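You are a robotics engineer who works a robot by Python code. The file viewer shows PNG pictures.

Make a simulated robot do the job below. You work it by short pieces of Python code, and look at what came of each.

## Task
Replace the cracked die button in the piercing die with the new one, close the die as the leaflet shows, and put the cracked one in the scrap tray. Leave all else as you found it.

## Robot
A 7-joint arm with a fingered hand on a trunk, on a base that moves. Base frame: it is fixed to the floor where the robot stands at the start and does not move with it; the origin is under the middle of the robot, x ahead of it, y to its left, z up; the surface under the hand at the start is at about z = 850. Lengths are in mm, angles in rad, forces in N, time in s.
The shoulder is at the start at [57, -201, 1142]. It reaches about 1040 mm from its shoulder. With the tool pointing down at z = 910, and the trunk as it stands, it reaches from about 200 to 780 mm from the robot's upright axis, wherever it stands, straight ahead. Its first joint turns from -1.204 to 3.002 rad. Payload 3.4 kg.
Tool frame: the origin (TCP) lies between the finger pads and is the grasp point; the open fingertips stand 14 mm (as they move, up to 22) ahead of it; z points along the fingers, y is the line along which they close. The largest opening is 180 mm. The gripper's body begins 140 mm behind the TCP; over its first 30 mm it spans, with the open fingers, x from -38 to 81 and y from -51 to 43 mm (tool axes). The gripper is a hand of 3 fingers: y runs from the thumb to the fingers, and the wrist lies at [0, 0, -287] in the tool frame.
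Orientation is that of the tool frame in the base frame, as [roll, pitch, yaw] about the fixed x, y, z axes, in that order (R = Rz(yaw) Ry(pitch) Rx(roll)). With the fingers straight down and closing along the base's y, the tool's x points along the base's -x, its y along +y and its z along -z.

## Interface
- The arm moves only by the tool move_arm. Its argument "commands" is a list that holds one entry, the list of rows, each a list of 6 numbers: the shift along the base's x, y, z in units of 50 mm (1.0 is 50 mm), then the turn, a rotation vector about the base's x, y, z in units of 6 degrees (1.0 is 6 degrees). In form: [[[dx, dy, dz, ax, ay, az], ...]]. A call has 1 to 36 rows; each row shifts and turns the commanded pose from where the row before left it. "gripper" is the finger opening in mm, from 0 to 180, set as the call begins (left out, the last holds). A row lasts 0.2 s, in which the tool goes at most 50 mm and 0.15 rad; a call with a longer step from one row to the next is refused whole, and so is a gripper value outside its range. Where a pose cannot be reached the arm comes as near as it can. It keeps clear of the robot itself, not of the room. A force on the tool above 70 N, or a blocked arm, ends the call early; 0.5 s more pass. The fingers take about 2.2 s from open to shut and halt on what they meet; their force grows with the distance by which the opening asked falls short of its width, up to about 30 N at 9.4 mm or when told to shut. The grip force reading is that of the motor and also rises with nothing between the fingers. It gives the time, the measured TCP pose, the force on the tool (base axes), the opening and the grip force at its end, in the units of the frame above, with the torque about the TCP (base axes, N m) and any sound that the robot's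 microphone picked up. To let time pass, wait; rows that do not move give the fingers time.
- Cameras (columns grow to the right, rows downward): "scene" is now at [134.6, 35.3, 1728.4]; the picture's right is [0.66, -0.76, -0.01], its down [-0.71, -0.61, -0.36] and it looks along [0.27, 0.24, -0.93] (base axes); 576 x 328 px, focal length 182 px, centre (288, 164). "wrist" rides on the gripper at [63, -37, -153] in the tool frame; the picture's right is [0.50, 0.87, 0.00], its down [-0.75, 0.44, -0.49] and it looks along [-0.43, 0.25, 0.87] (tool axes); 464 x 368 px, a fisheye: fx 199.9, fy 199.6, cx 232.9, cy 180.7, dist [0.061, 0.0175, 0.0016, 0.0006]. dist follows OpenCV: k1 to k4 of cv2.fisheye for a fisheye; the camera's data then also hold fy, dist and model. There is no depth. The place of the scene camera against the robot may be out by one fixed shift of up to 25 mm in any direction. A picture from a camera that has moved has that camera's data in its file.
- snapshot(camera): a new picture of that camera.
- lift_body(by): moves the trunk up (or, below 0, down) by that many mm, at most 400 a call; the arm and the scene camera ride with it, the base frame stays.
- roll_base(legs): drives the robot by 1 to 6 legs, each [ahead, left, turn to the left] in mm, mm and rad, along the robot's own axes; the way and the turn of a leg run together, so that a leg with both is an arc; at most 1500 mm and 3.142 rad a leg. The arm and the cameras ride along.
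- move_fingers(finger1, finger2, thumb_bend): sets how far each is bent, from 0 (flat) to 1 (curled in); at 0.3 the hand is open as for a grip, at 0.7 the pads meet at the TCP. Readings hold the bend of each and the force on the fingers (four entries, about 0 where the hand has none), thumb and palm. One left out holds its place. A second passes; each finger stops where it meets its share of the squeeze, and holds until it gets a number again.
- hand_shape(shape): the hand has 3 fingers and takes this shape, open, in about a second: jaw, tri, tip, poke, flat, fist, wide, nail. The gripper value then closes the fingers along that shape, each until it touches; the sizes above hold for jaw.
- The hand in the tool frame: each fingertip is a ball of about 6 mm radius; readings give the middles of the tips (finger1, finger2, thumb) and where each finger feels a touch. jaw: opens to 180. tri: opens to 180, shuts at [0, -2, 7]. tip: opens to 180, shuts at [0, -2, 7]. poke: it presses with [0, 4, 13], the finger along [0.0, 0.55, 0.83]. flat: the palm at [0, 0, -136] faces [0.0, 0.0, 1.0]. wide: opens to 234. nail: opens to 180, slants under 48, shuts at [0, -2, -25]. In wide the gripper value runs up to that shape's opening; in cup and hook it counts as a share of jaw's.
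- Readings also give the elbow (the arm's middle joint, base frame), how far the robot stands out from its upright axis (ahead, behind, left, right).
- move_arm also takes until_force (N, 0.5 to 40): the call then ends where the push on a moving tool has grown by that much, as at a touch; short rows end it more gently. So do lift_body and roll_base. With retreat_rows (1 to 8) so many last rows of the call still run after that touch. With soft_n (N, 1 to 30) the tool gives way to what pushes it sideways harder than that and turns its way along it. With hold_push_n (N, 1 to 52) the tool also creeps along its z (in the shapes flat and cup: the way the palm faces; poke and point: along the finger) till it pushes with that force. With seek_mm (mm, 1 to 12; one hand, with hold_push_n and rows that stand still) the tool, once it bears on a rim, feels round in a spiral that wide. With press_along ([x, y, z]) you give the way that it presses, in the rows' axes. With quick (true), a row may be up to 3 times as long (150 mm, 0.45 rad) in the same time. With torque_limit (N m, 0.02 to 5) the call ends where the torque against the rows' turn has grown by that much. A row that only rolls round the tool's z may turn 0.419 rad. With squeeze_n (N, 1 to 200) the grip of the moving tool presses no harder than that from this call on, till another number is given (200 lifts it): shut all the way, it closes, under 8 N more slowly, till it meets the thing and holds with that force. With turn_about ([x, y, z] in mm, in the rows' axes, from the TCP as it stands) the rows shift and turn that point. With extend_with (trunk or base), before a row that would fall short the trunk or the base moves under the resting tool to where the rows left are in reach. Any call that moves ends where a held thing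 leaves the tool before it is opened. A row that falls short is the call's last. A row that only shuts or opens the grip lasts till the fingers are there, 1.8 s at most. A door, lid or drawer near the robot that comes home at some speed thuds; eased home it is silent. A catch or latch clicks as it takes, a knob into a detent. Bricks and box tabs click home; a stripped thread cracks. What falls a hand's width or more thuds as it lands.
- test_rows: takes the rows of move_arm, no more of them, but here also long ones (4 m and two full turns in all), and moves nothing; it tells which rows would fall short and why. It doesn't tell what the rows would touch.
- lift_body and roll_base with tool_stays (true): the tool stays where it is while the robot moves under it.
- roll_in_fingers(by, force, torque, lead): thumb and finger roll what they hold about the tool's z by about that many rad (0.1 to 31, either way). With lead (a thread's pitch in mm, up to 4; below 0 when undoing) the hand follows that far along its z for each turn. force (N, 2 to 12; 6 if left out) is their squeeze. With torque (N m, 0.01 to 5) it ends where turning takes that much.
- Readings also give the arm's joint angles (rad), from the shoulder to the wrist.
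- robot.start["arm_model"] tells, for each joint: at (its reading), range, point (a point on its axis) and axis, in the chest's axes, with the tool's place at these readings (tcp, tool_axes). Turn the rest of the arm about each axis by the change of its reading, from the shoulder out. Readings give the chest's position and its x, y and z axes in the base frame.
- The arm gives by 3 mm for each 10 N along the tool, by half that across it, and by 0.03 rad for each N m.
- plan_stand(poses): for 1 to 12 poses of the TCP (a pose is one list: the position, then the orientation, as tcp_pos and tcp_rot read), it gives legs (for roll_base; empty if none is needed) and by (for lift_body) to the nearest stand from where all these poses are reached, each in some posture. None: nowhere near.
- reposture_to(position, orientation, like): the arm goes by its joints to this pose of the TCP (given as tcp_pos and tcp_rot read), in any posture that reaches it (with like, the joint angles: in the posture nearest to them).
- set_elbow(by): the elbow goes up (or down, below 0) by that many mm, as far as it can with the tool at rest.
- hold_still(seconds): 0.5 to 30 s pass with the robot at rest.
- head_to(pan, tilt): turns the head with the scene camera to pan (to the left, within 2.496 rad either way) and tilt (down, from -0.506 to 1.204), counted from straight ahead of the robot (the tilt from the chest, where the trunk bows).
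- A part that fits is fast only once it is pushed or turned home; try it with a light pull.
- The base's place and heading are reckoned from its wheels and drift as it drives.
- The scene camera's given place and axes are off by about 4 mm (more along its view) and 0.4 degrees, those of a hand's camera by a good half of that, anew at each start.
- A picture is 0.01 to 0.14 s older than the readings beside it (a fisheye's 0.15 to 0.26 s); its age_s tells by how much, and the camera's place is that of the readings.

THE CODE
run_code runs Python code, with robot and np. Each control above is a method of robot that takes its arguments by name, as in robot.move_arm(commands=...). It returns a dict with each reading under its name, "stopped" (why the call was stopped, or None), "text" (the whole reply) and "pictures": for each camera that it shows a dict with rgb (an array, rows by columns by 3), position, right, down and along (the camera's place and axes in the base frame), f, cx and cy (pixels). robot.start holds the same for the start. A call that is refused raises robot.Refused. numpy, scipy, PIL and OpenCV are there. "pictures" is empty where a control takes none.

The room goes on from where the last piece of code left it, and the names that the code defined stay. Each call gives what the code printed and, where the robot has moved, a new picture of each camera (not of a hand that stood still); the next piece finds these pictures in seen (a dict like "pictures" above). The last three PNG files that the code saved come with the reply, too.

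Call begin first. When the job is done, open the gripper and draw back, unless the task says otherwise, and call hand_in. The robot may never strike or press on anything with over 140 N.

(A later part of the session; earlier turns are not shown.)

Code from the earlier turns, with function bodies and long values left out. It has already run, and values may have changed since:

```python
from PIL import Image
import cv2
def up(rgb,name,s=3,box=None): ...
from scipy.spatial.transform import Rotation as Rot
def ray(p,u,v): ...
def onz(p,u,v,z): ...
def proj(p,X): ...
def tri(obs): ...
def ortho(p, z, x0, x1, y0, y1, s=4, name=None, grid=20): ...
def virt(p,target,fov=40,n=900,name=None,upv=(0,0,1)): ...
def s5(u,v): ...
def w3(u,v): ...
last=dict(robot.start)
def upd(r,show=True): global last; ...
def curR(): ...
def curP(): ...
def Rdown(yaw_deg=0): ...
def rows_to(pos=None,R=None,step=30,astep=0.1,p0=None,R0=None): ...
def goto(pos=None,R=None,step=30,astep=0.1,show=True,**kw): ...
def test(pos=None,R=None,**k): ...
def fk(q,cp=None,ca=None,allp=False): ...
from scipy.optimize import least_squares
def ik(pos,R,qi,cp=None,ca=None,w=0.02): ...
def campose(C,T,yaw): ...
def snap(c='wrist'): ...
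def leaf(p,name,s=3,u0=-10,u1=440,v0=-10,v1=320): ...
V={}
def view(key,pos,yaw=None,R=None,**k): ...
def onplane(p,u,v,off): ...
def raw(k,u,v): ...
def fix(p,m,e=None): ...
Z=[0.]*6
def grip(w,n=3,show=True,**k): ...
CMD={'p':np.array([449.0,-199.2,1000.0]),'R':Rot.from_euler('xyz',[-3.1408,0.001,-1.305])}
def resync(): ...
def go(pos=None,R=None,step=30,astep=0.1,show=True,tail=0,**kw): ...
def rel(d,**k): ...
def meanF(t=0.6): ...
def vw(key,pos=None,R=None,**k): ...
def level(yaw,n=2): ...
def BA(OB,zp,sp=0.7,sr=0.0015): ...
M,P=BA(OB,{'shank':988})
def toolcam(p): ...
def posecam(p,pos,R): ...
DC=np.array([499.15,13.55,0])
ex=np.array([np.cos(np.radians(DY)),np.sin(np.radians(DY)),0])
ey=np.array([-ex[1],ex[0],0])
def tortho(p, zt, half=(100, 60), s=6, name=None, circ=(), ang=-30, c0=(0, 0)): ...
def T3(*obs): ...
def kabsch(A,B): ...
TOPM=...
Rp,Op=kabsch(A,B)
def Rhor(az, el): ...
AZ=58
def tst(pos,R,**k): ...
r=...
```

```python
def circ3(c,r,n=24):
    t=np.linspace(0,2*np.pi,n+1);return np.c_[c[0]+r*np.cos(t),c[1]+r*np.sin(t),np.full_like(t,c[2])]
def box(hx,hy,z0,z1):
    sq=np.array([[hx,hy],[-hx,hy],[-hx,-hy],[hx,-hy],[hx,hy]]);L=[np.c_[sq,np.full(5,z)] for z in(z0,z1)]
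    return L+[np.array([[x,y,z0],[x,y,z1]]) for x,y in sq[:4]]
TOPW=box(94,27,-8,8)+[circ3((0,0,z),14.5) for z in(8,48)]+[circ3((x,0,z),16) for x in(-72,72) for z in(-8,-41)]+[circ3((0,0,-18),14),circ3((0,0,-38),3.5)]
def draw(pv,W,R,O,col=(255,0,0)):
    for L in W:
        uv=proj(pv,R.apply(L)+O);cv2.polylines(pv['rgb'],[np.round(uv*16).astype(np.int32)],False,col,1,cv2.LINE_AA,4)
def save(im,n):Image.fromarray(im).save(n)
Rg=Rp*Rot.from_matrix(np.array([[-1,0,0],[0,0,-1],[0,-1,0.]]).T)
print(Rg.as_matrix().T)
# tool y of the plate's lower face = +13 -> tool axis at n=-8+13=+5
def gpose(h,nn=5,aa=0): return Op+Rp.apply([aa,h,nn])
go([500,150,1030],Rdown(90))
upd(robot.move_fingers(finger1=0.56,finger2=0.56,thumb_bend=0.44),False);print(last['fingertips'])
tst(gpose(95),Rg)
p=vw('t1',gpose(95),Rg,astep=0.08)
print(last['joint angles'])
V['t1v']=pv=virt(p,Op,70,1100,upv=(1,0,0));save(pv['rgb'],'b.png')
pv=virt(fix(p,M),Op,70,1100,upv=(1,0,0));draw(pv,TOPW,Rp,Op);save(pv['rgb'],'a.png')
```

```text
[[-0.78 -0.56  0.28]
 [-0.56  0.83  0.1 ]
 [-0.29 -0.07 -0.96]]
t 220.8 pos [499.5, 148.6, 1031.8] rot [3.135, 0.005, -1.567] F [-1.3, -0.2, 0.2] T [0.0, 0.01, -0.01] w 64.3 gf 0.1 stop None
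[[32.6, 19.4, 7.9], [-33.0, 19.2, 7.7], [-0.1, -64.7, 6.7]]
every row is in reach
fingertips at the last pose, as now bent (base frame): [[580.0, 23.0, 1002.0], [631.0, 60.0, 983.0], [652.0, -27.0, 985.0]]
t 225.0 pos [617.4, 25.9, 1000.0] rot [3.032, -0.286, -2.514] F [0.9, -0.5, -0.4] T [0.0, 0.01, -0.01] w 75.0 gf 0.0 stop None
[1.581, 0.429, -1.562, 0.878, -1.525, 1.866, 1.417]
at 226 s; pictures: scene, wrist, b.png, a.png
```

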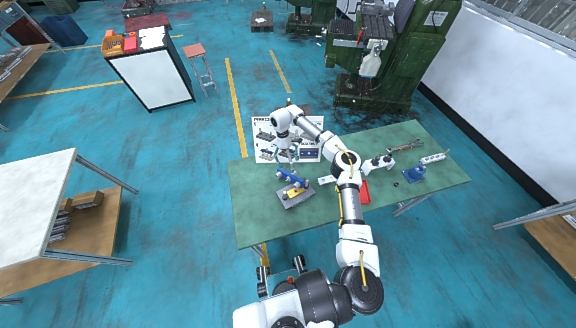

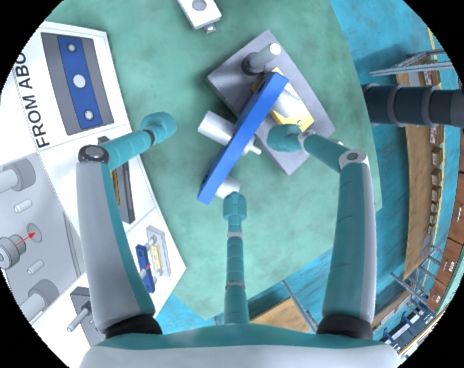

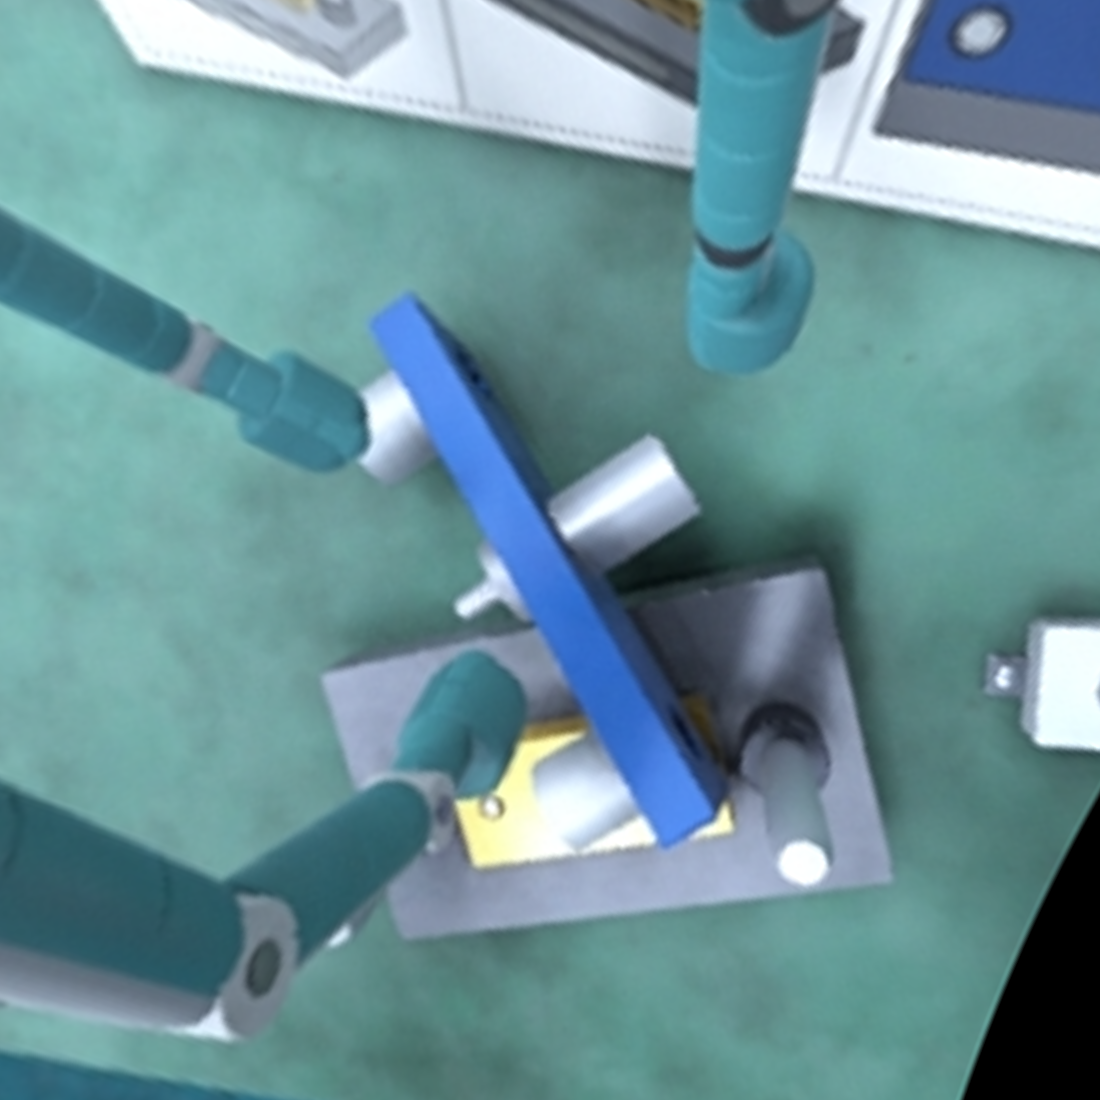

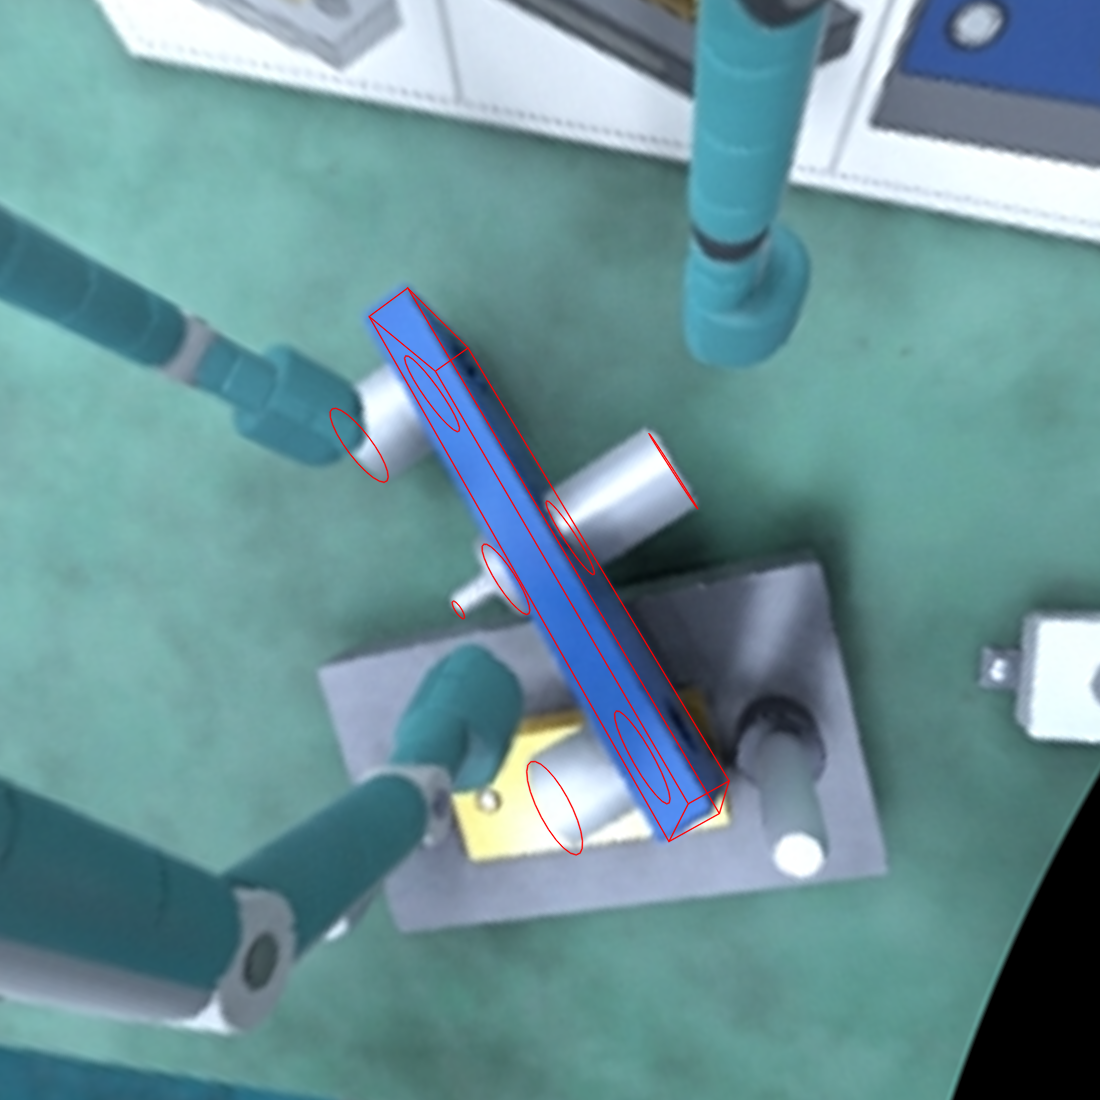

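```python
Op=Op+[0.3,1.3,0]
def level2(R,n=1):
    for i in range(n):
        CMD['R']=curR();go(None,R,tail=2,show=False)
    print('rot err',np.degrees((curR()*R.inv()).as_rotvec()))
level2(Rg)
go(gpose(50,-3),step=10,until_force=3)
r=go(gpose(4,-3),step=3,until_force=2.5)
p=vw('t2')
pv=virt(fix(p,M),Op,70,1100,upv=(1,0,0));draw(pv,TOPW,Rp,Op);save(pv['rgb'],'a.png')
print(gpose(4,-3),last['finger forces'],last['fingertips'])
```

```text
rot err [ 0.38 -0.1  -0.16]
t 228.7 pos [601.2, 29.6, 955.6] rot [3.033, -0.277, -2.521] F [0.1, 1.2, 0.0] T [-0.02, -0.01, 0.0] w 75.0 gf 0.1 stop None
t 232.3 pos [587.9, 26.3, 911.8] rot [3.033, -0.277, -2.521] F [-0.7, 1.0, -0.4] T [-0.01, -0.04, 0.03] w 75.0 gf 0.0 stop None
t 232.6 pos [588.0, 26.4, 911.6] rot [3.033, -0.277, -2.521] F [0.5, 0.2, -0.2] T [0.03, 0.05, -0.02] w 75.0 gf 0.0 stop None
[588.48  26.42 912.16] [0.0, 0.0, 0.1, 0.1, 0.1, 0.0] [[32.6, 19.4, 7.9], [-33.0, 19.2, 7.7], [-0.1, -64.7, 6.7]]
at 233 s; pictures: scene, wrist, a.png
```

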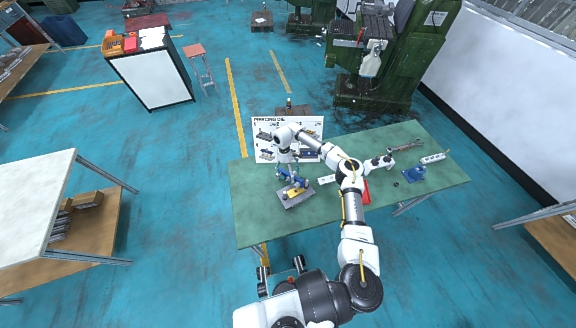

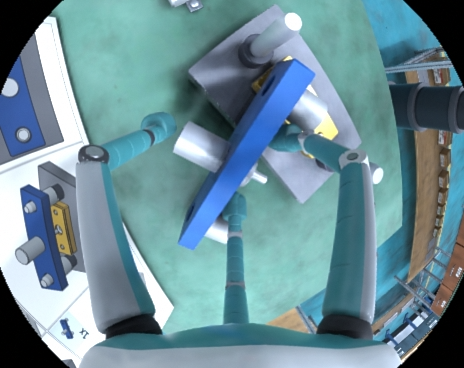

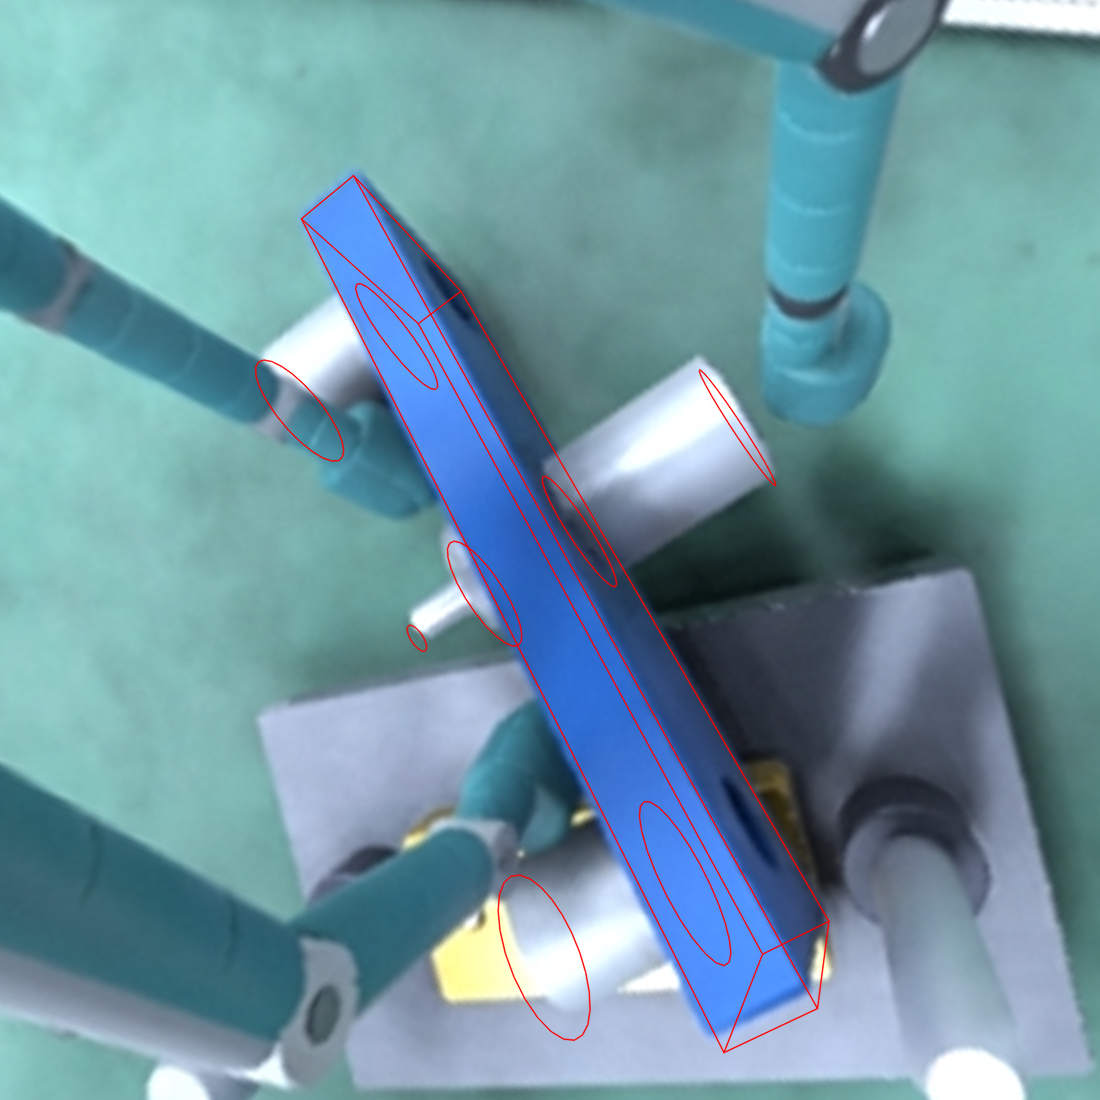

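```python
Op=Op+Rp.apply([2,-0.5,0])
r=go(gpose(4,1.5),step=0.7,until_force=1.5,squeeze_n=14)
print(last['finger forces'],last['fingertips'])
r=upd(robot.move_fingers(finger1=0.7,finger2=0.7,thumb_bend=0.7));print(r['text'])
print(meanF(1.5),last['finger forces'],last['fingertips'])
p=vw('t3')
pv=virt(fix(p,M),Op,70,1100,upv=(1,0,0));draw(pv,TOPW,Rp,Op);save(pv['rgb'],'a.png')
```

```text
t 235.3 pos [591.1, 24.6, 911.7] rot [3.033, -0.277, -2.521] F [0.4, 0.4, 0.3] T [0.02, 0.0, 0.0] w 75.0 gf 0.1 stop None
[0.1, 0.0, 0.1, 0.0, 0.0, 0.1] [[32.6, 19.4, 7.9], [-33.0, 19.2, 7.7], [-0.1, -64.7, 6.7]]
t 236.5 pos [591.8, 25.1, 911.8] rot [3.034, -0.276, -2.521] F [0.8, 0.8, 2.6] T [-0.02, -0.03, 0.04] w 57.9 gf 5.4 stop None
time: 236.5
tcp_pos: [591.8, 25.1, 911.8]
tcp_rot: [3.034, -0.276, -2.521]
force: [0.8, 0.8, 2.6]
mean force: [0.14, -0.14, 0.82]
torque: [-0.02, -0.03, 0.04]
gripper_width: 57.9
grip_force: 5.4
shape: fingers
bend: [0.6, 0.59, 0.45]
finger forces: [2.7, 2.7, 0.0, 0.0, 5.4, 0.1]
fingertips: [[24.2, 16.1, 11.4], [-24.9, 16.0, 10.8], [-0.4, -53.6, 9.3]]
touch: [[24.0, 10.8, 11.4], [-25.1, 11.1, 11.1], [-0.2, -48.2, 8.1]]
joint angles: [1.461, 0.489, -1.578, 1.0, -1.555, 1.735, 1.482]
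elbow: [380.0, -152.2, 1228.9]
trunk travel left (down, up): [-385.0, 157.0]
robot x, y, heading: [0.5, 199.7, 0.005]
stands out: [754.0, 269.0, 266.0, 428.0]
chest position: [11.8, 193.5, 1275.7]
chest axes: [[0.9997, -0.0001, -0.0244], [0.0002, 1.0, 0.0036], [0.0244, -0.0036, 0.9997]]
head pan, tilt: [-0.25, 1.0]
[0.67 0.31 2.18] [2.9, 2.7, 0.0, 0.1, 5.4, 0.0] [[24.2, 16.1, 11.4], [-24.9, 16.0, 10.8], [-0.4, -53.6, 9.3]]
t 238.3 pos [591.8, 25.1, 911.8] rot [3.034, -0.276, -2.521] F [1.1, -0.1, 1.9] T [-0.07, -0.07, 0.02] w 57.9 gf 5.6 stop None
at 239 s; pictures: scene, wrist, a.png
```

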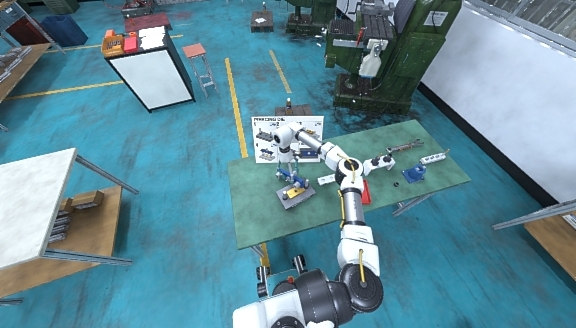

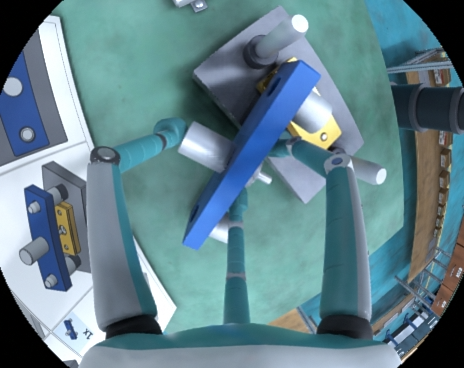

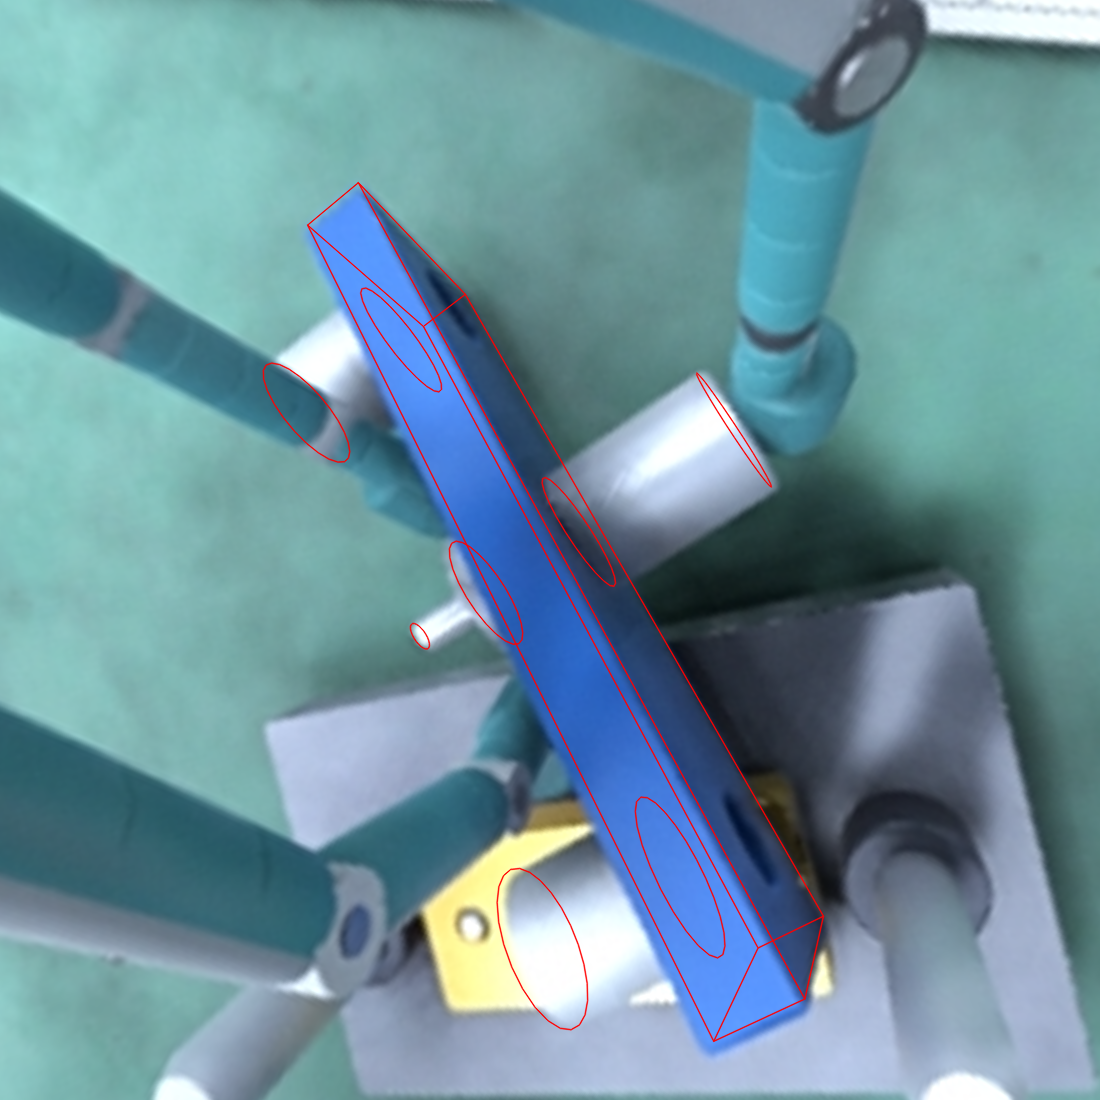

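```python
def st(t=0.6):
    F=meanF(t);print('F',F,'T',last['torque'],'ff',last['finger forces'],'tips',last['fingertips'],'touch',last.get('touch'),'bend',last['bend'],last['stopped'])
upd(robot.move_arm(commands=[[Z]],squeeze_n=26),False);st()
upd(robot.move_fingers(thumb_bend=0.7),False);st(1)
```

```text
F [0.68 0.47 2.37] T [-0.03, -0.04, 0.07] ff [2.8, 2.8, 0.0, 0.0, 5.4, 0.0] tips [[24.2, 16.1, 11.4], [-24.9, 16.0, 10.8], [-0.4, -53.6, 9.3]] touch [[23.5, 11.1, 10.5], [-25.0, 10.9, 11.5], [0.8, -48.5, 8.5]] bend [0.6, 0.59, 0.45] None
F [ 2.73 -1.15  2.  ] T [-0.02, -0.06, 0.03] ff [4.3, 4.6, 0.0, 0.0, 11.2, 0.0] tips [[23.1, 17.3, 11.3], [-25.0, 16.9, 11.1], [0.6, -51.0, 9.2]] touch [[23.7, 13.1, 11.3], [-25.7, 13.3, 11.3], [-0.6, -46.8, 9.2]] bend [0.59, 0.59, 0.52] None
at 242 s; pictures: scene, wrist
```

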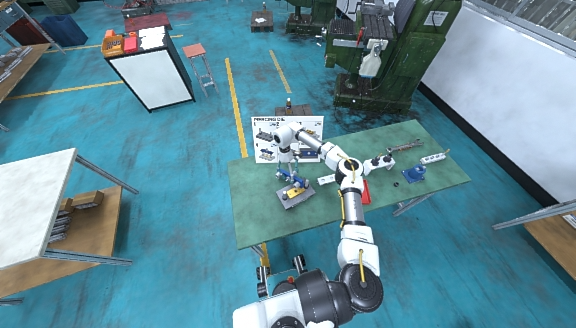

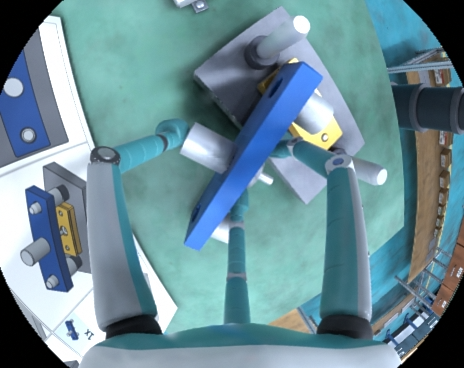

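```python
nv=Rp.apply([0,0,1.])
rel(nv*1.2,tail=1,show=False,squeeze_n=32);st()
upd(robot.move_fingers(thumb_bend=0.7),False);st(1)
vw('t4',show=False)
for i in range(5):
    r=rel([0,0,2],tail=1,show=False);st()
    if r['stopped']:print(r['stopped']);break
vw('t5',show=False)
def tview(p,fov=75,n=800,c=(0,0,5)):
    return virt(toolcam(p),c,fov,n,upv=(0,-1,0))
save(np.hstack([tview(V[k])['rgb'] for k in('t4','t5')]),'a.png')
```

```text
F [ 0.64 -1.44  1.41] T [-0.02, -0.01, -0.01] ff [4.6, 4.9, 0.0, 0.1, 10.9, 0.0] tips [[24.6, 17.6, 10.7], [-25.0, 16.9, 11.1], [0.6, -51.0, 9.2]] touch [[25.7, 13.0, 11.3], [-24.8, 12.4, 11.5], [0.0, -47.6, 9.5]] bend [0.59, 0.59, 0.52] None
F [ 1.15 -2.51  1.35] T [-0.05, -0.03, 0.02] ff [5.4, 5.5, 0.0, 0.0, 13.5, 0.1] tips [[25.0, 18.2, 11.1], [-25.5, 18.2, 10.7], [0.5, -50.0, 9.6]] touch [[24.3, 14.1, 11.1], [-25.3, 13.7, 10.6], [0.0, -45.7, 8.3]] bend [0.59, 0.59, 0.53] None
F [ 1.41 -1.91 -0.1 ] T [-0.05, -0.05, -0.04] ff [5.5, 5.4, 0.1, 0.0, 13.3, 0.0] tips [[25.0, 18.2, 11.1], [-25.5, 18.2, 10.7], [0.5, -50.0, 9.6]] touch [[25.4, 13.9, 10.7], [-25.6, 14.3, 10.7], [0.1, -45.7, 9.2]] bend [0.59, 0.59, 0.53] None
F [ 1.07 -1.08 -4.76] T [-0.08, -0.08, 0.04] ff [5.7, 5.5, 0.1, 0.1, 12.7, 0.1] tips [[24.3, 19.2, 10.9], [-26.5, 18.5, 12.0], [0.1, -48.8, 9.1]] touch [[24.2, 15.1, 11.5], [-26.0, 13.6, 12.3], [0.2, -44.9, 8.2]] bend [0.59, 0.58, 0.54] None
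F [-0.41 -0.13 -6.12] T [-0.05, -0.02, 0.01] ff [6.2, 5.8, 0.0, 0.1, 12.3, 0.0] tips [[25.7, 19.1, 10.8], [-26.2, 19.1, 11.3], [-0.8, -47.2, 8.9]] touch [[24.5, 15.5, 11.2], [-26.8, 15.5, 12.1], [0.2, -45.3, 9.4]] bend [0.59, 0.58, 0.54] None
F [ 0.16  0.2  -6.88] T [-0.02, -0.04, 0.04] ff [6.4, 5.4, 0.1, 0.0, 12.2, 0.0] tips [[25.5, 20.4, 11.5], [-26.2, 19.1, 11.3], [-0.8, -47.2, 8.9]] touch [[24.6, 15.6, 10.6], [-25.7, 15.1, 10.9], [0.1, -45.9, 9.5]] bend [0.58, 0.58, 0.54] None
F [ 0.21 -0.06 -7.4 ] T [-0.01, -0.06, 0.03] ff [6.6, 5.3, 0.0, 0.0, 12.2, 0.1] tips [[25.5, 20.4, 11.5], [-27.0, 19.3, 11.5], [-0.8, -47.2, 8.9]] touch [[25.4, 16.6, 10.6], [-27.0, 15.6, 11.7], [-0.3, -44.7, 10.2]] bend [0.58, 0.58, 0.54] None
at 252 s; pictures: scene, wrist, a.png
```

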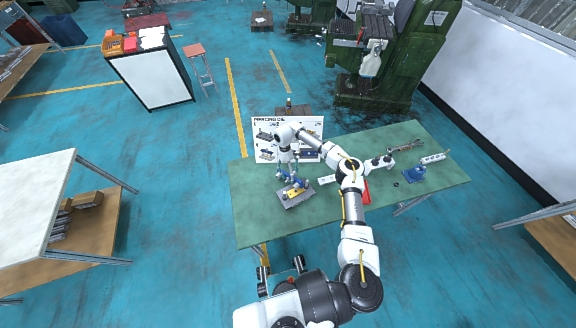

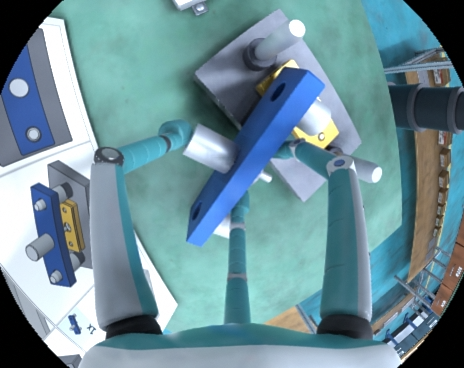

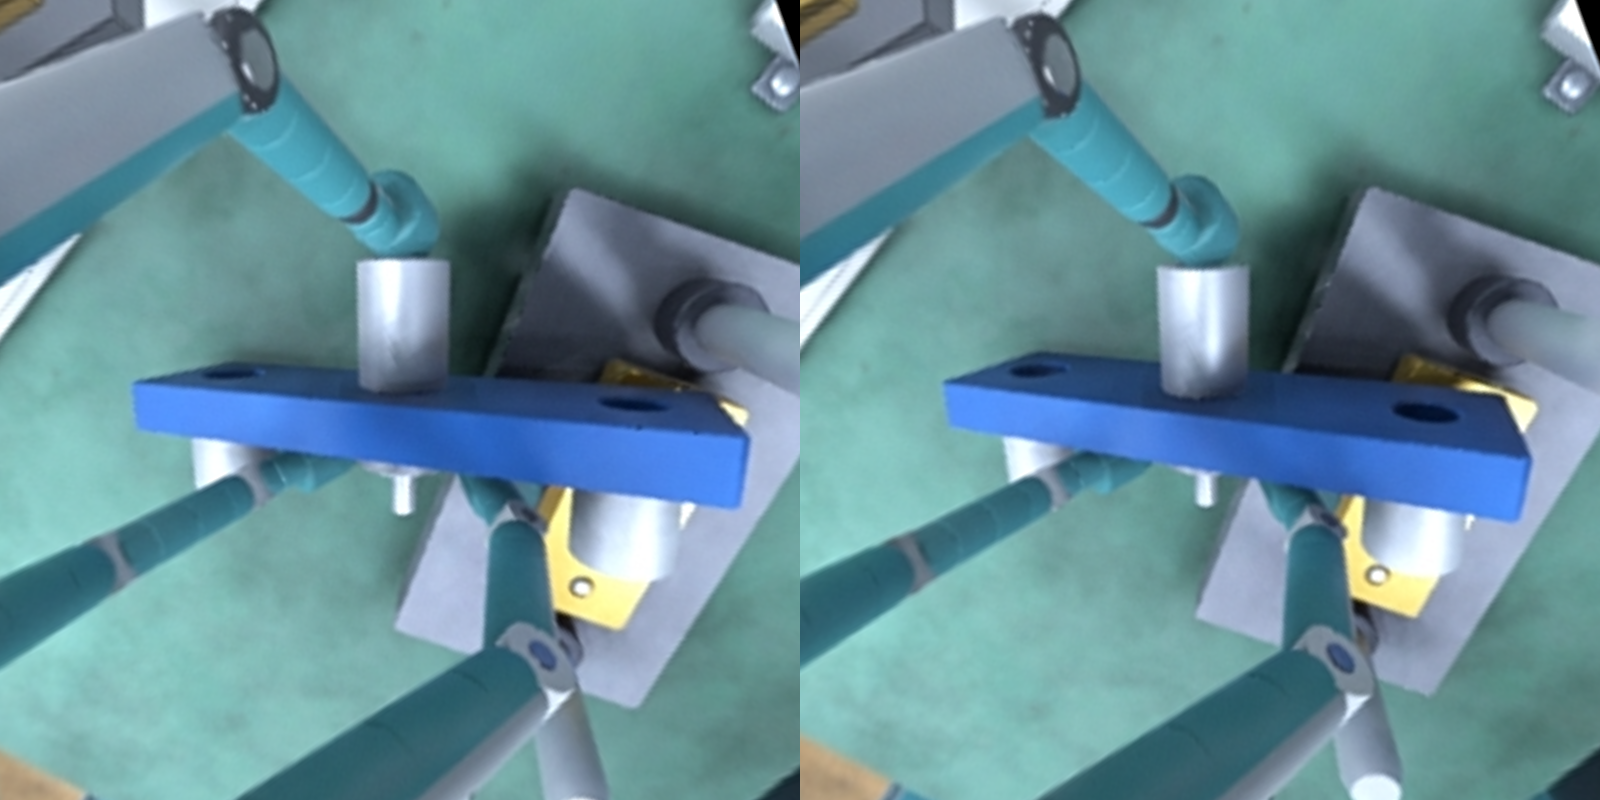

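```python
TOPM.update({'fl':(94,-27,8),'nl':(-94,-27,8),'hF':(72,0,8),'hN':(-72,0,8),'fb':(94,27,-8),'fs':(94,27,8),'ns':(-94,27,8),'nb':(-94,27,-8)})
R_in0=Rot.from_matrix(np.array([[-1,0,0],[0,0,-1],[0,-1,0.]]))
def pnp(pv,obs,R0,O0,MOD=TOPM):
    A=np.array([MOD[k] for k in obs],float);U=np.array(list(obs.values()),float)
    f=lambda x:(proj(pv,(Rot.from_rotvec(x[3:])*R0).apply(A)+x[:3])-U).ravel()
    s=least_squares(f,np.r_[O0,0,0,0]);print('O',s.x[:3],'rot',np.degrees(s.x[3:]),'rms',np.sqrt(np.mean(s.fun**2)))
    return Rot.from_rotvec(s.x[3:])*R0,s.x[:3]
pnp(tview(V['t4']),dict(fs=(134,385),fb=(136,428),ns=(749,437),nb=(742,507),fl=(228,363),nl=(712,394),hF=(233,372),hN=(633,403),punch=(403,512),shank=(403,261)),R_in0,[0,5,5])
Rin,Oin=pnp(tview(V['t5']),dict(fs=(145,383),fb=(146,427),ns=(731,458),nb=(722,521),fl=(228,352),nl=(700,393),hF=(238,370),hN=(625,413),punch=(405,503),shank=(403,266)),R_in0,[0,5,5])
def lowest(Rin,Oin,R=None,p=None):
    R=CMD['R'] if R is None else R;p=CMD['p'] if p is None else p
    X=R.apply(Rin.apply(np.vstack(TOPW))+Oin)+p;return X[np.argmin(X[:,2])]
print(lowest(Rin,Oin))
st(4)
vw('t6',show=False)
a_,b_=tview(V['t5']),tview(V['t6'])
for pv in(a_,b_):draw(pv,TOPW,Rin,Oin)
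save(np.hstack([a_['rgb'],b_['rgb']]),'a.png')
```

```text
O [1.07 3.41 5.51] rot [ 0.8   1.35 -0.23] rms 2.396059944212033
O [-0.71  4.9  12.06] rot [6.79 0.61 1.66] rms 2.8774436805543737
[651.43  78.37 856.16]
F [ 0.41 -0.15 -7.08] T [-0.05, -0.06, 0.0] ff [6.6, 5.3, 0.0, 0.0, 12.3, 0.0] tips [[25.5, 20.4, 11.5], [-27.0, 19.3, 11.5], [-0.8, -47.2, 8.9]] touch [[25.2, 16.0, 10.8], [-26.9, 14.6, 11.2], [0.5, -45.2, 10.3]] bend [0.58, 0.58, 0.54] None
at 257 s; pictures: scene, wrist, a.png
```

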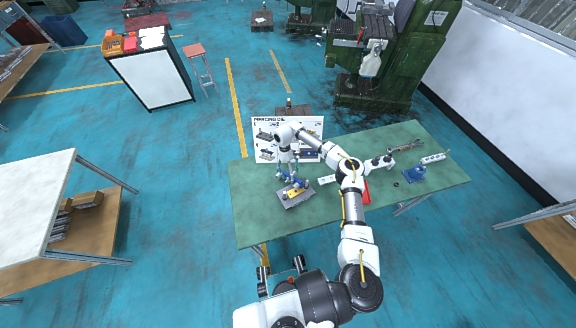

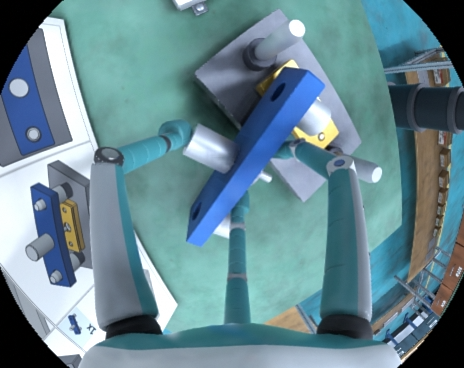

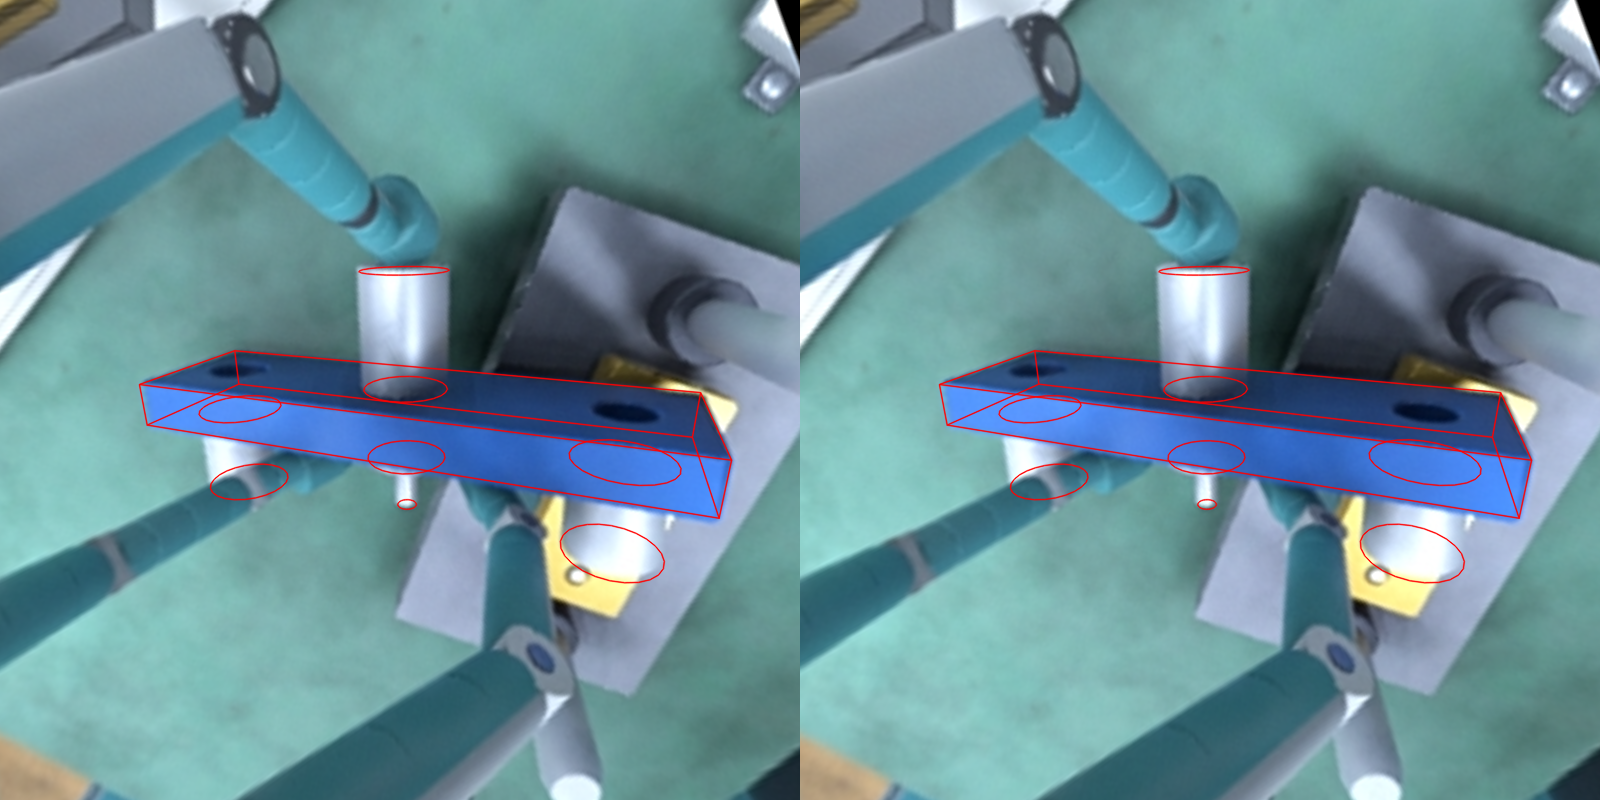

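```python
def partpose(): return CMD['R']*Rin, CMD['p']+CMD['R'].apply(Oin)
def gopart(Rw,Ow,**k):
    R=Rw*Rin.inv();return go(np.array(Ow)-R.apply(Oin),R,**k)
def chk(key,name='a.png',ref=None):
    vw(key,show=False);b_=tview(V[key]);draw(b_,TOPW,Rin,Oin)
    save(np.hstack([tview(V[key])['rgb'],b_['rgb']]),name)
upd(robot.move_arm(commands=[[Z]],squeeze_n=39),False)
upd(robot.move_fingers(thumb_bend=0.7),False);st(1)
Rw,Ow=partpose();print(Rw.as_matrix().T,Ow)
ax=Rw.apply([1.,0,0]);sg=np.sign((Rot.from_rotvec(ax*0.1)*Rw).apply([0,0,1.])[2]-Rw.apply([0,0,1.])[2])
gopart(Rot.from_rotvec(ax*sg*np.radians(12))*Rw,Ow+[0,0,5],step=1,astep=0.02);st()
print(lowest(Rin,Oin))
chk('t7')
```

```text
F [ 0.2  -0.34 -6.7 ] T [-0.05, -0.04, -0.01] ff [7.0, 5.7, 0.0, 0.0, 13.3, 0.0] tips [[25.5, 20.4, 11.5], [-27.0, 19.3, 11.5], [-0.4, -48.0, 9.3]] touch [[24.6, 16.0, 11.1], [-27.5, 15.2, 11.3], [-0.4, -43.8, 11.3]] bend [0.58, 0.58, 0.56] None
[[ 0.79  0.53 -0.29]
 [ 0.23  0.18  0.96]
 [ 0.56 -0.83  0.02]] [587.44  26.34 909.33]
t 261.7 pos [592.7, 24.9, 923.7] rot [-3.049, -0.284, -2.517] F [0.0, 0.7, -8.1] T [-0.05, -0.07, 0.0] w 58.2 gf 13.5 stop None
F [-0.18  0.24 -8.56] T [-0.06, -0.06, -0.01] ff [7.7, 6.4, 0.0, 0.0, 12.5, 0.0] tips [[24.7, 21.4, 11.0], [-26.4, 19.4, 11.9], [0.1, -47.3, 9.6]] touch [[25.4, 18.3, 11.3], [-26.9, 15.8, 12.3], [0.0, -43.3, 10.3]] bend [0.58, 0.57, 0.56] None
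[654.45  73.39 860.25]
at 263 s; pictures: scene, wrist, a.png
```

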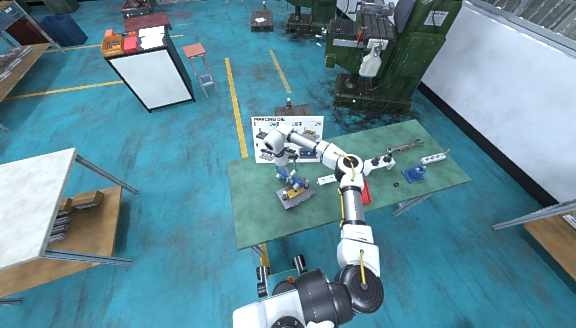

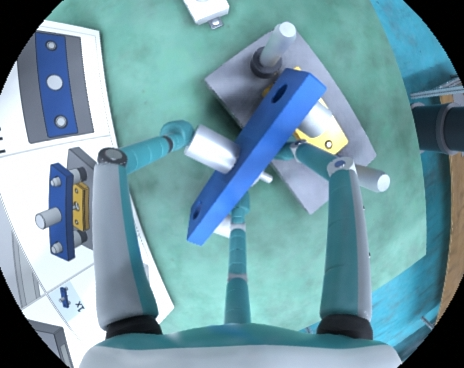

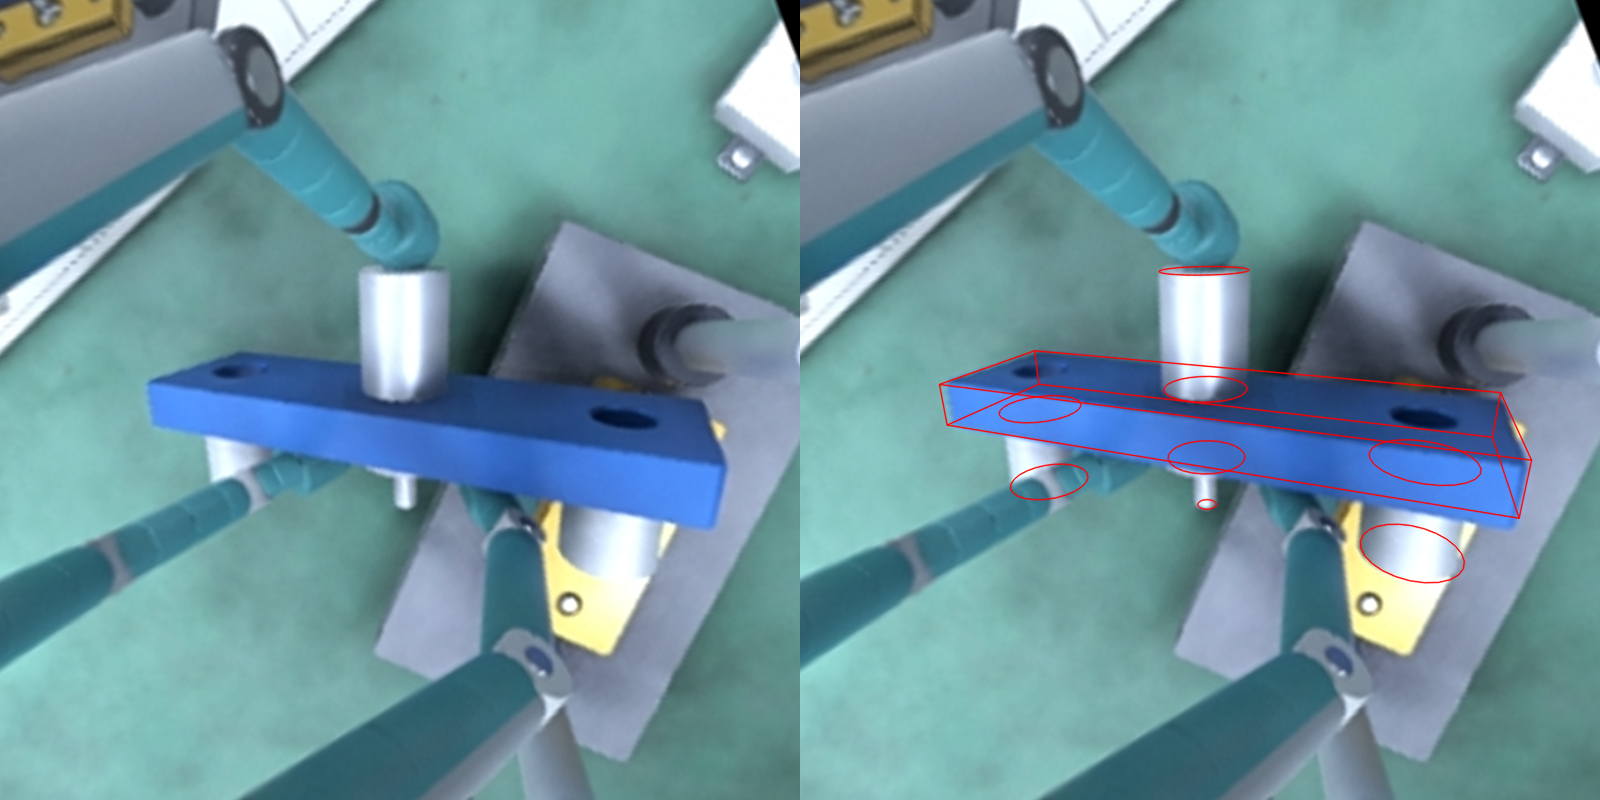

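```python
Rin,Oin=pnp(tview(V['t7']),dict(fs=(148,385),fb=(154,424),ns=(727,463),nb=(714,528),fl=(236,351),nl=(700,401),hF=(240,371),hN=(623,416),punch=(405,504),shank=(404,268)),R_in0,[0,5,5])
rel([0,0,4],step=1,show=False);st(1)
print(lowest(Rin,Oin))
chk('t8')
```

```text
O [-1.22  5.85 13.22] rot [6.54 2.17 1.86] rms 2.5571403958668446
F [-0.21  0.12 -8.56] T [-0.02, -0.04, -0.01] ff [7.7, 6.4, 0.0, 0.0, 12.5, 0.1] tips [[24.7, 21.4, 11.0], [-26.4, 19.4, 11.9], [0.1, -47.3, 9.6]] touch [[25.1, 17.7, 11.4], [-26.7, 16.0, 12.1], [0.2, -43.5, 10.7]] bend [0.58, 0.57, 0.56] None
[653.25  72.81 860.77]
at 266 s; pictures: scene, wrist, a.png
```

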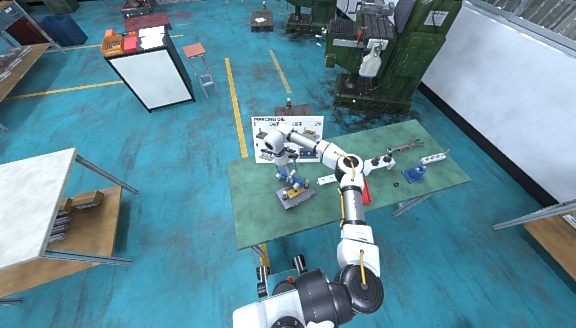

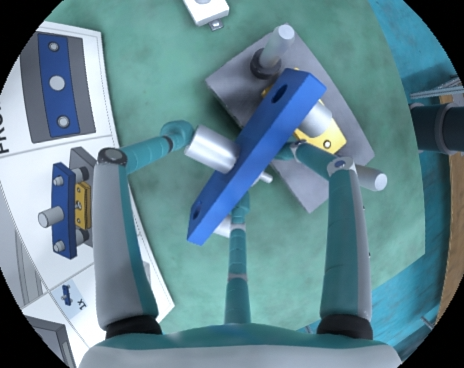

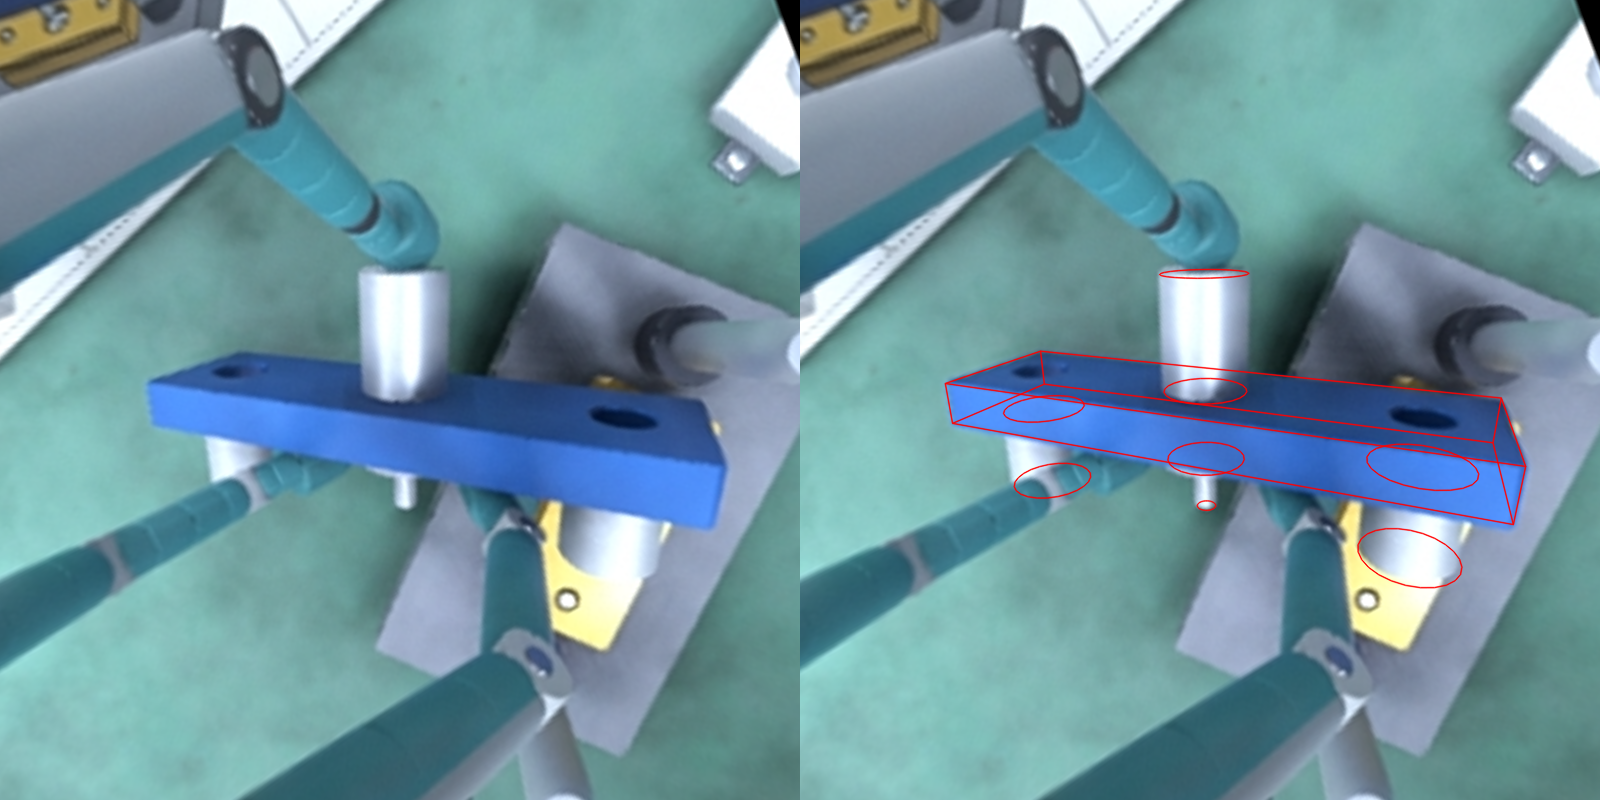

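```python
def dense(W,st_=3):
    out=[]
    for L in W:
        for p_,q_ in zip(L[:-1],L[1:]):
            n=int(np.linalg.norm(q_-p_)/st_)+1;out.append(p_+(q_-p_)*np.arange(n)[:,None]/n)
    return np.vstack(out)
TOPD=dense(TOPW+[circ3((x,0,z),16) for x in(-72,72) for z in(-16,-24,-32)])
def dieclear(X):
    Y=np.c_[(X-DC)@ex,(X-DC)@ey,X[:,2]]
    def bx(hx,hy,zt): return np.linalg.norm(np.maximum(np.c_[abs(Y[:,0])-hx,abs(Y[:,1])-hy,Y[:,2]-zt],0),axis=1).min()
    def cy(y,r,zt): return np.linalg.norm(np.maximum(np.c_[np.hypot(Y[:,0],Y[:,1]-y)-r,Y[:,2]-zt],0),axis=1).min()
    return np.round([bx(60,100,882),bx(23,51,901),cy(72,10,962),cy(72,16,900),cy(-72,9,962),X[:,2].min()-850,(750-X[:,0]+0.23*(X[:,1]-130)).min()],1)
Rw,Ow=partpose()
for d in [(0,0),(10,20),(20,40),(25,60),(28,80),(30,100),(30,130),(25,160),(15,190)]:
    print(d,dieclear(Rw.apply(TOPD)+Ow+[d[0],d[1],0]))
print(Rw.as_matrix().T,Ow)
tst(CMD['p']+[25,180,0],None)
```

```text
(0, 0) [14.3  8.6 52.3 54.9  9.4 10.8 68.6]
(10, 20) [19.2 13.4 41.4 44.8 29.4 10.8 63.2]
(20, 40) [24.1 18.3 34.  38.2 51.1 10.8 57.8]
(25, 60) [27.4 22.1 29.  34.3 71.7 10.8 57.4]
(28, 80) [30.  27.3 31.4 36.3 91.9 10.8 59. ]
(30, 100) [ 32.4  32.8  41.2  43.5 111.8  10.8  61.6]
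(30, 130) [ 35.   47.5  48.1  46.5 141.2  10.8  68.5]
(25, 160) [ 37.9  65.5  60.2  58.3 170.2  10.8  80.4]
(15, 190) [ 49.   88.7  74.4  72.2 199.3  10.8  97.3]
[[ 0.79  0.52 -0.31]
 [ 0.13  0.36  0.92]
 [ 0.6  -0.77  0.22]] [587.08  27.09 916.99]
every row is in reach
fingertips at the last pose, as now bent (base frame): [[583.0, 206.0, 926.0], [624.0, 234.0, 910.0], [643.0, 166.0, 926.0]]
at 266 s; pictures: scene, wrist
```

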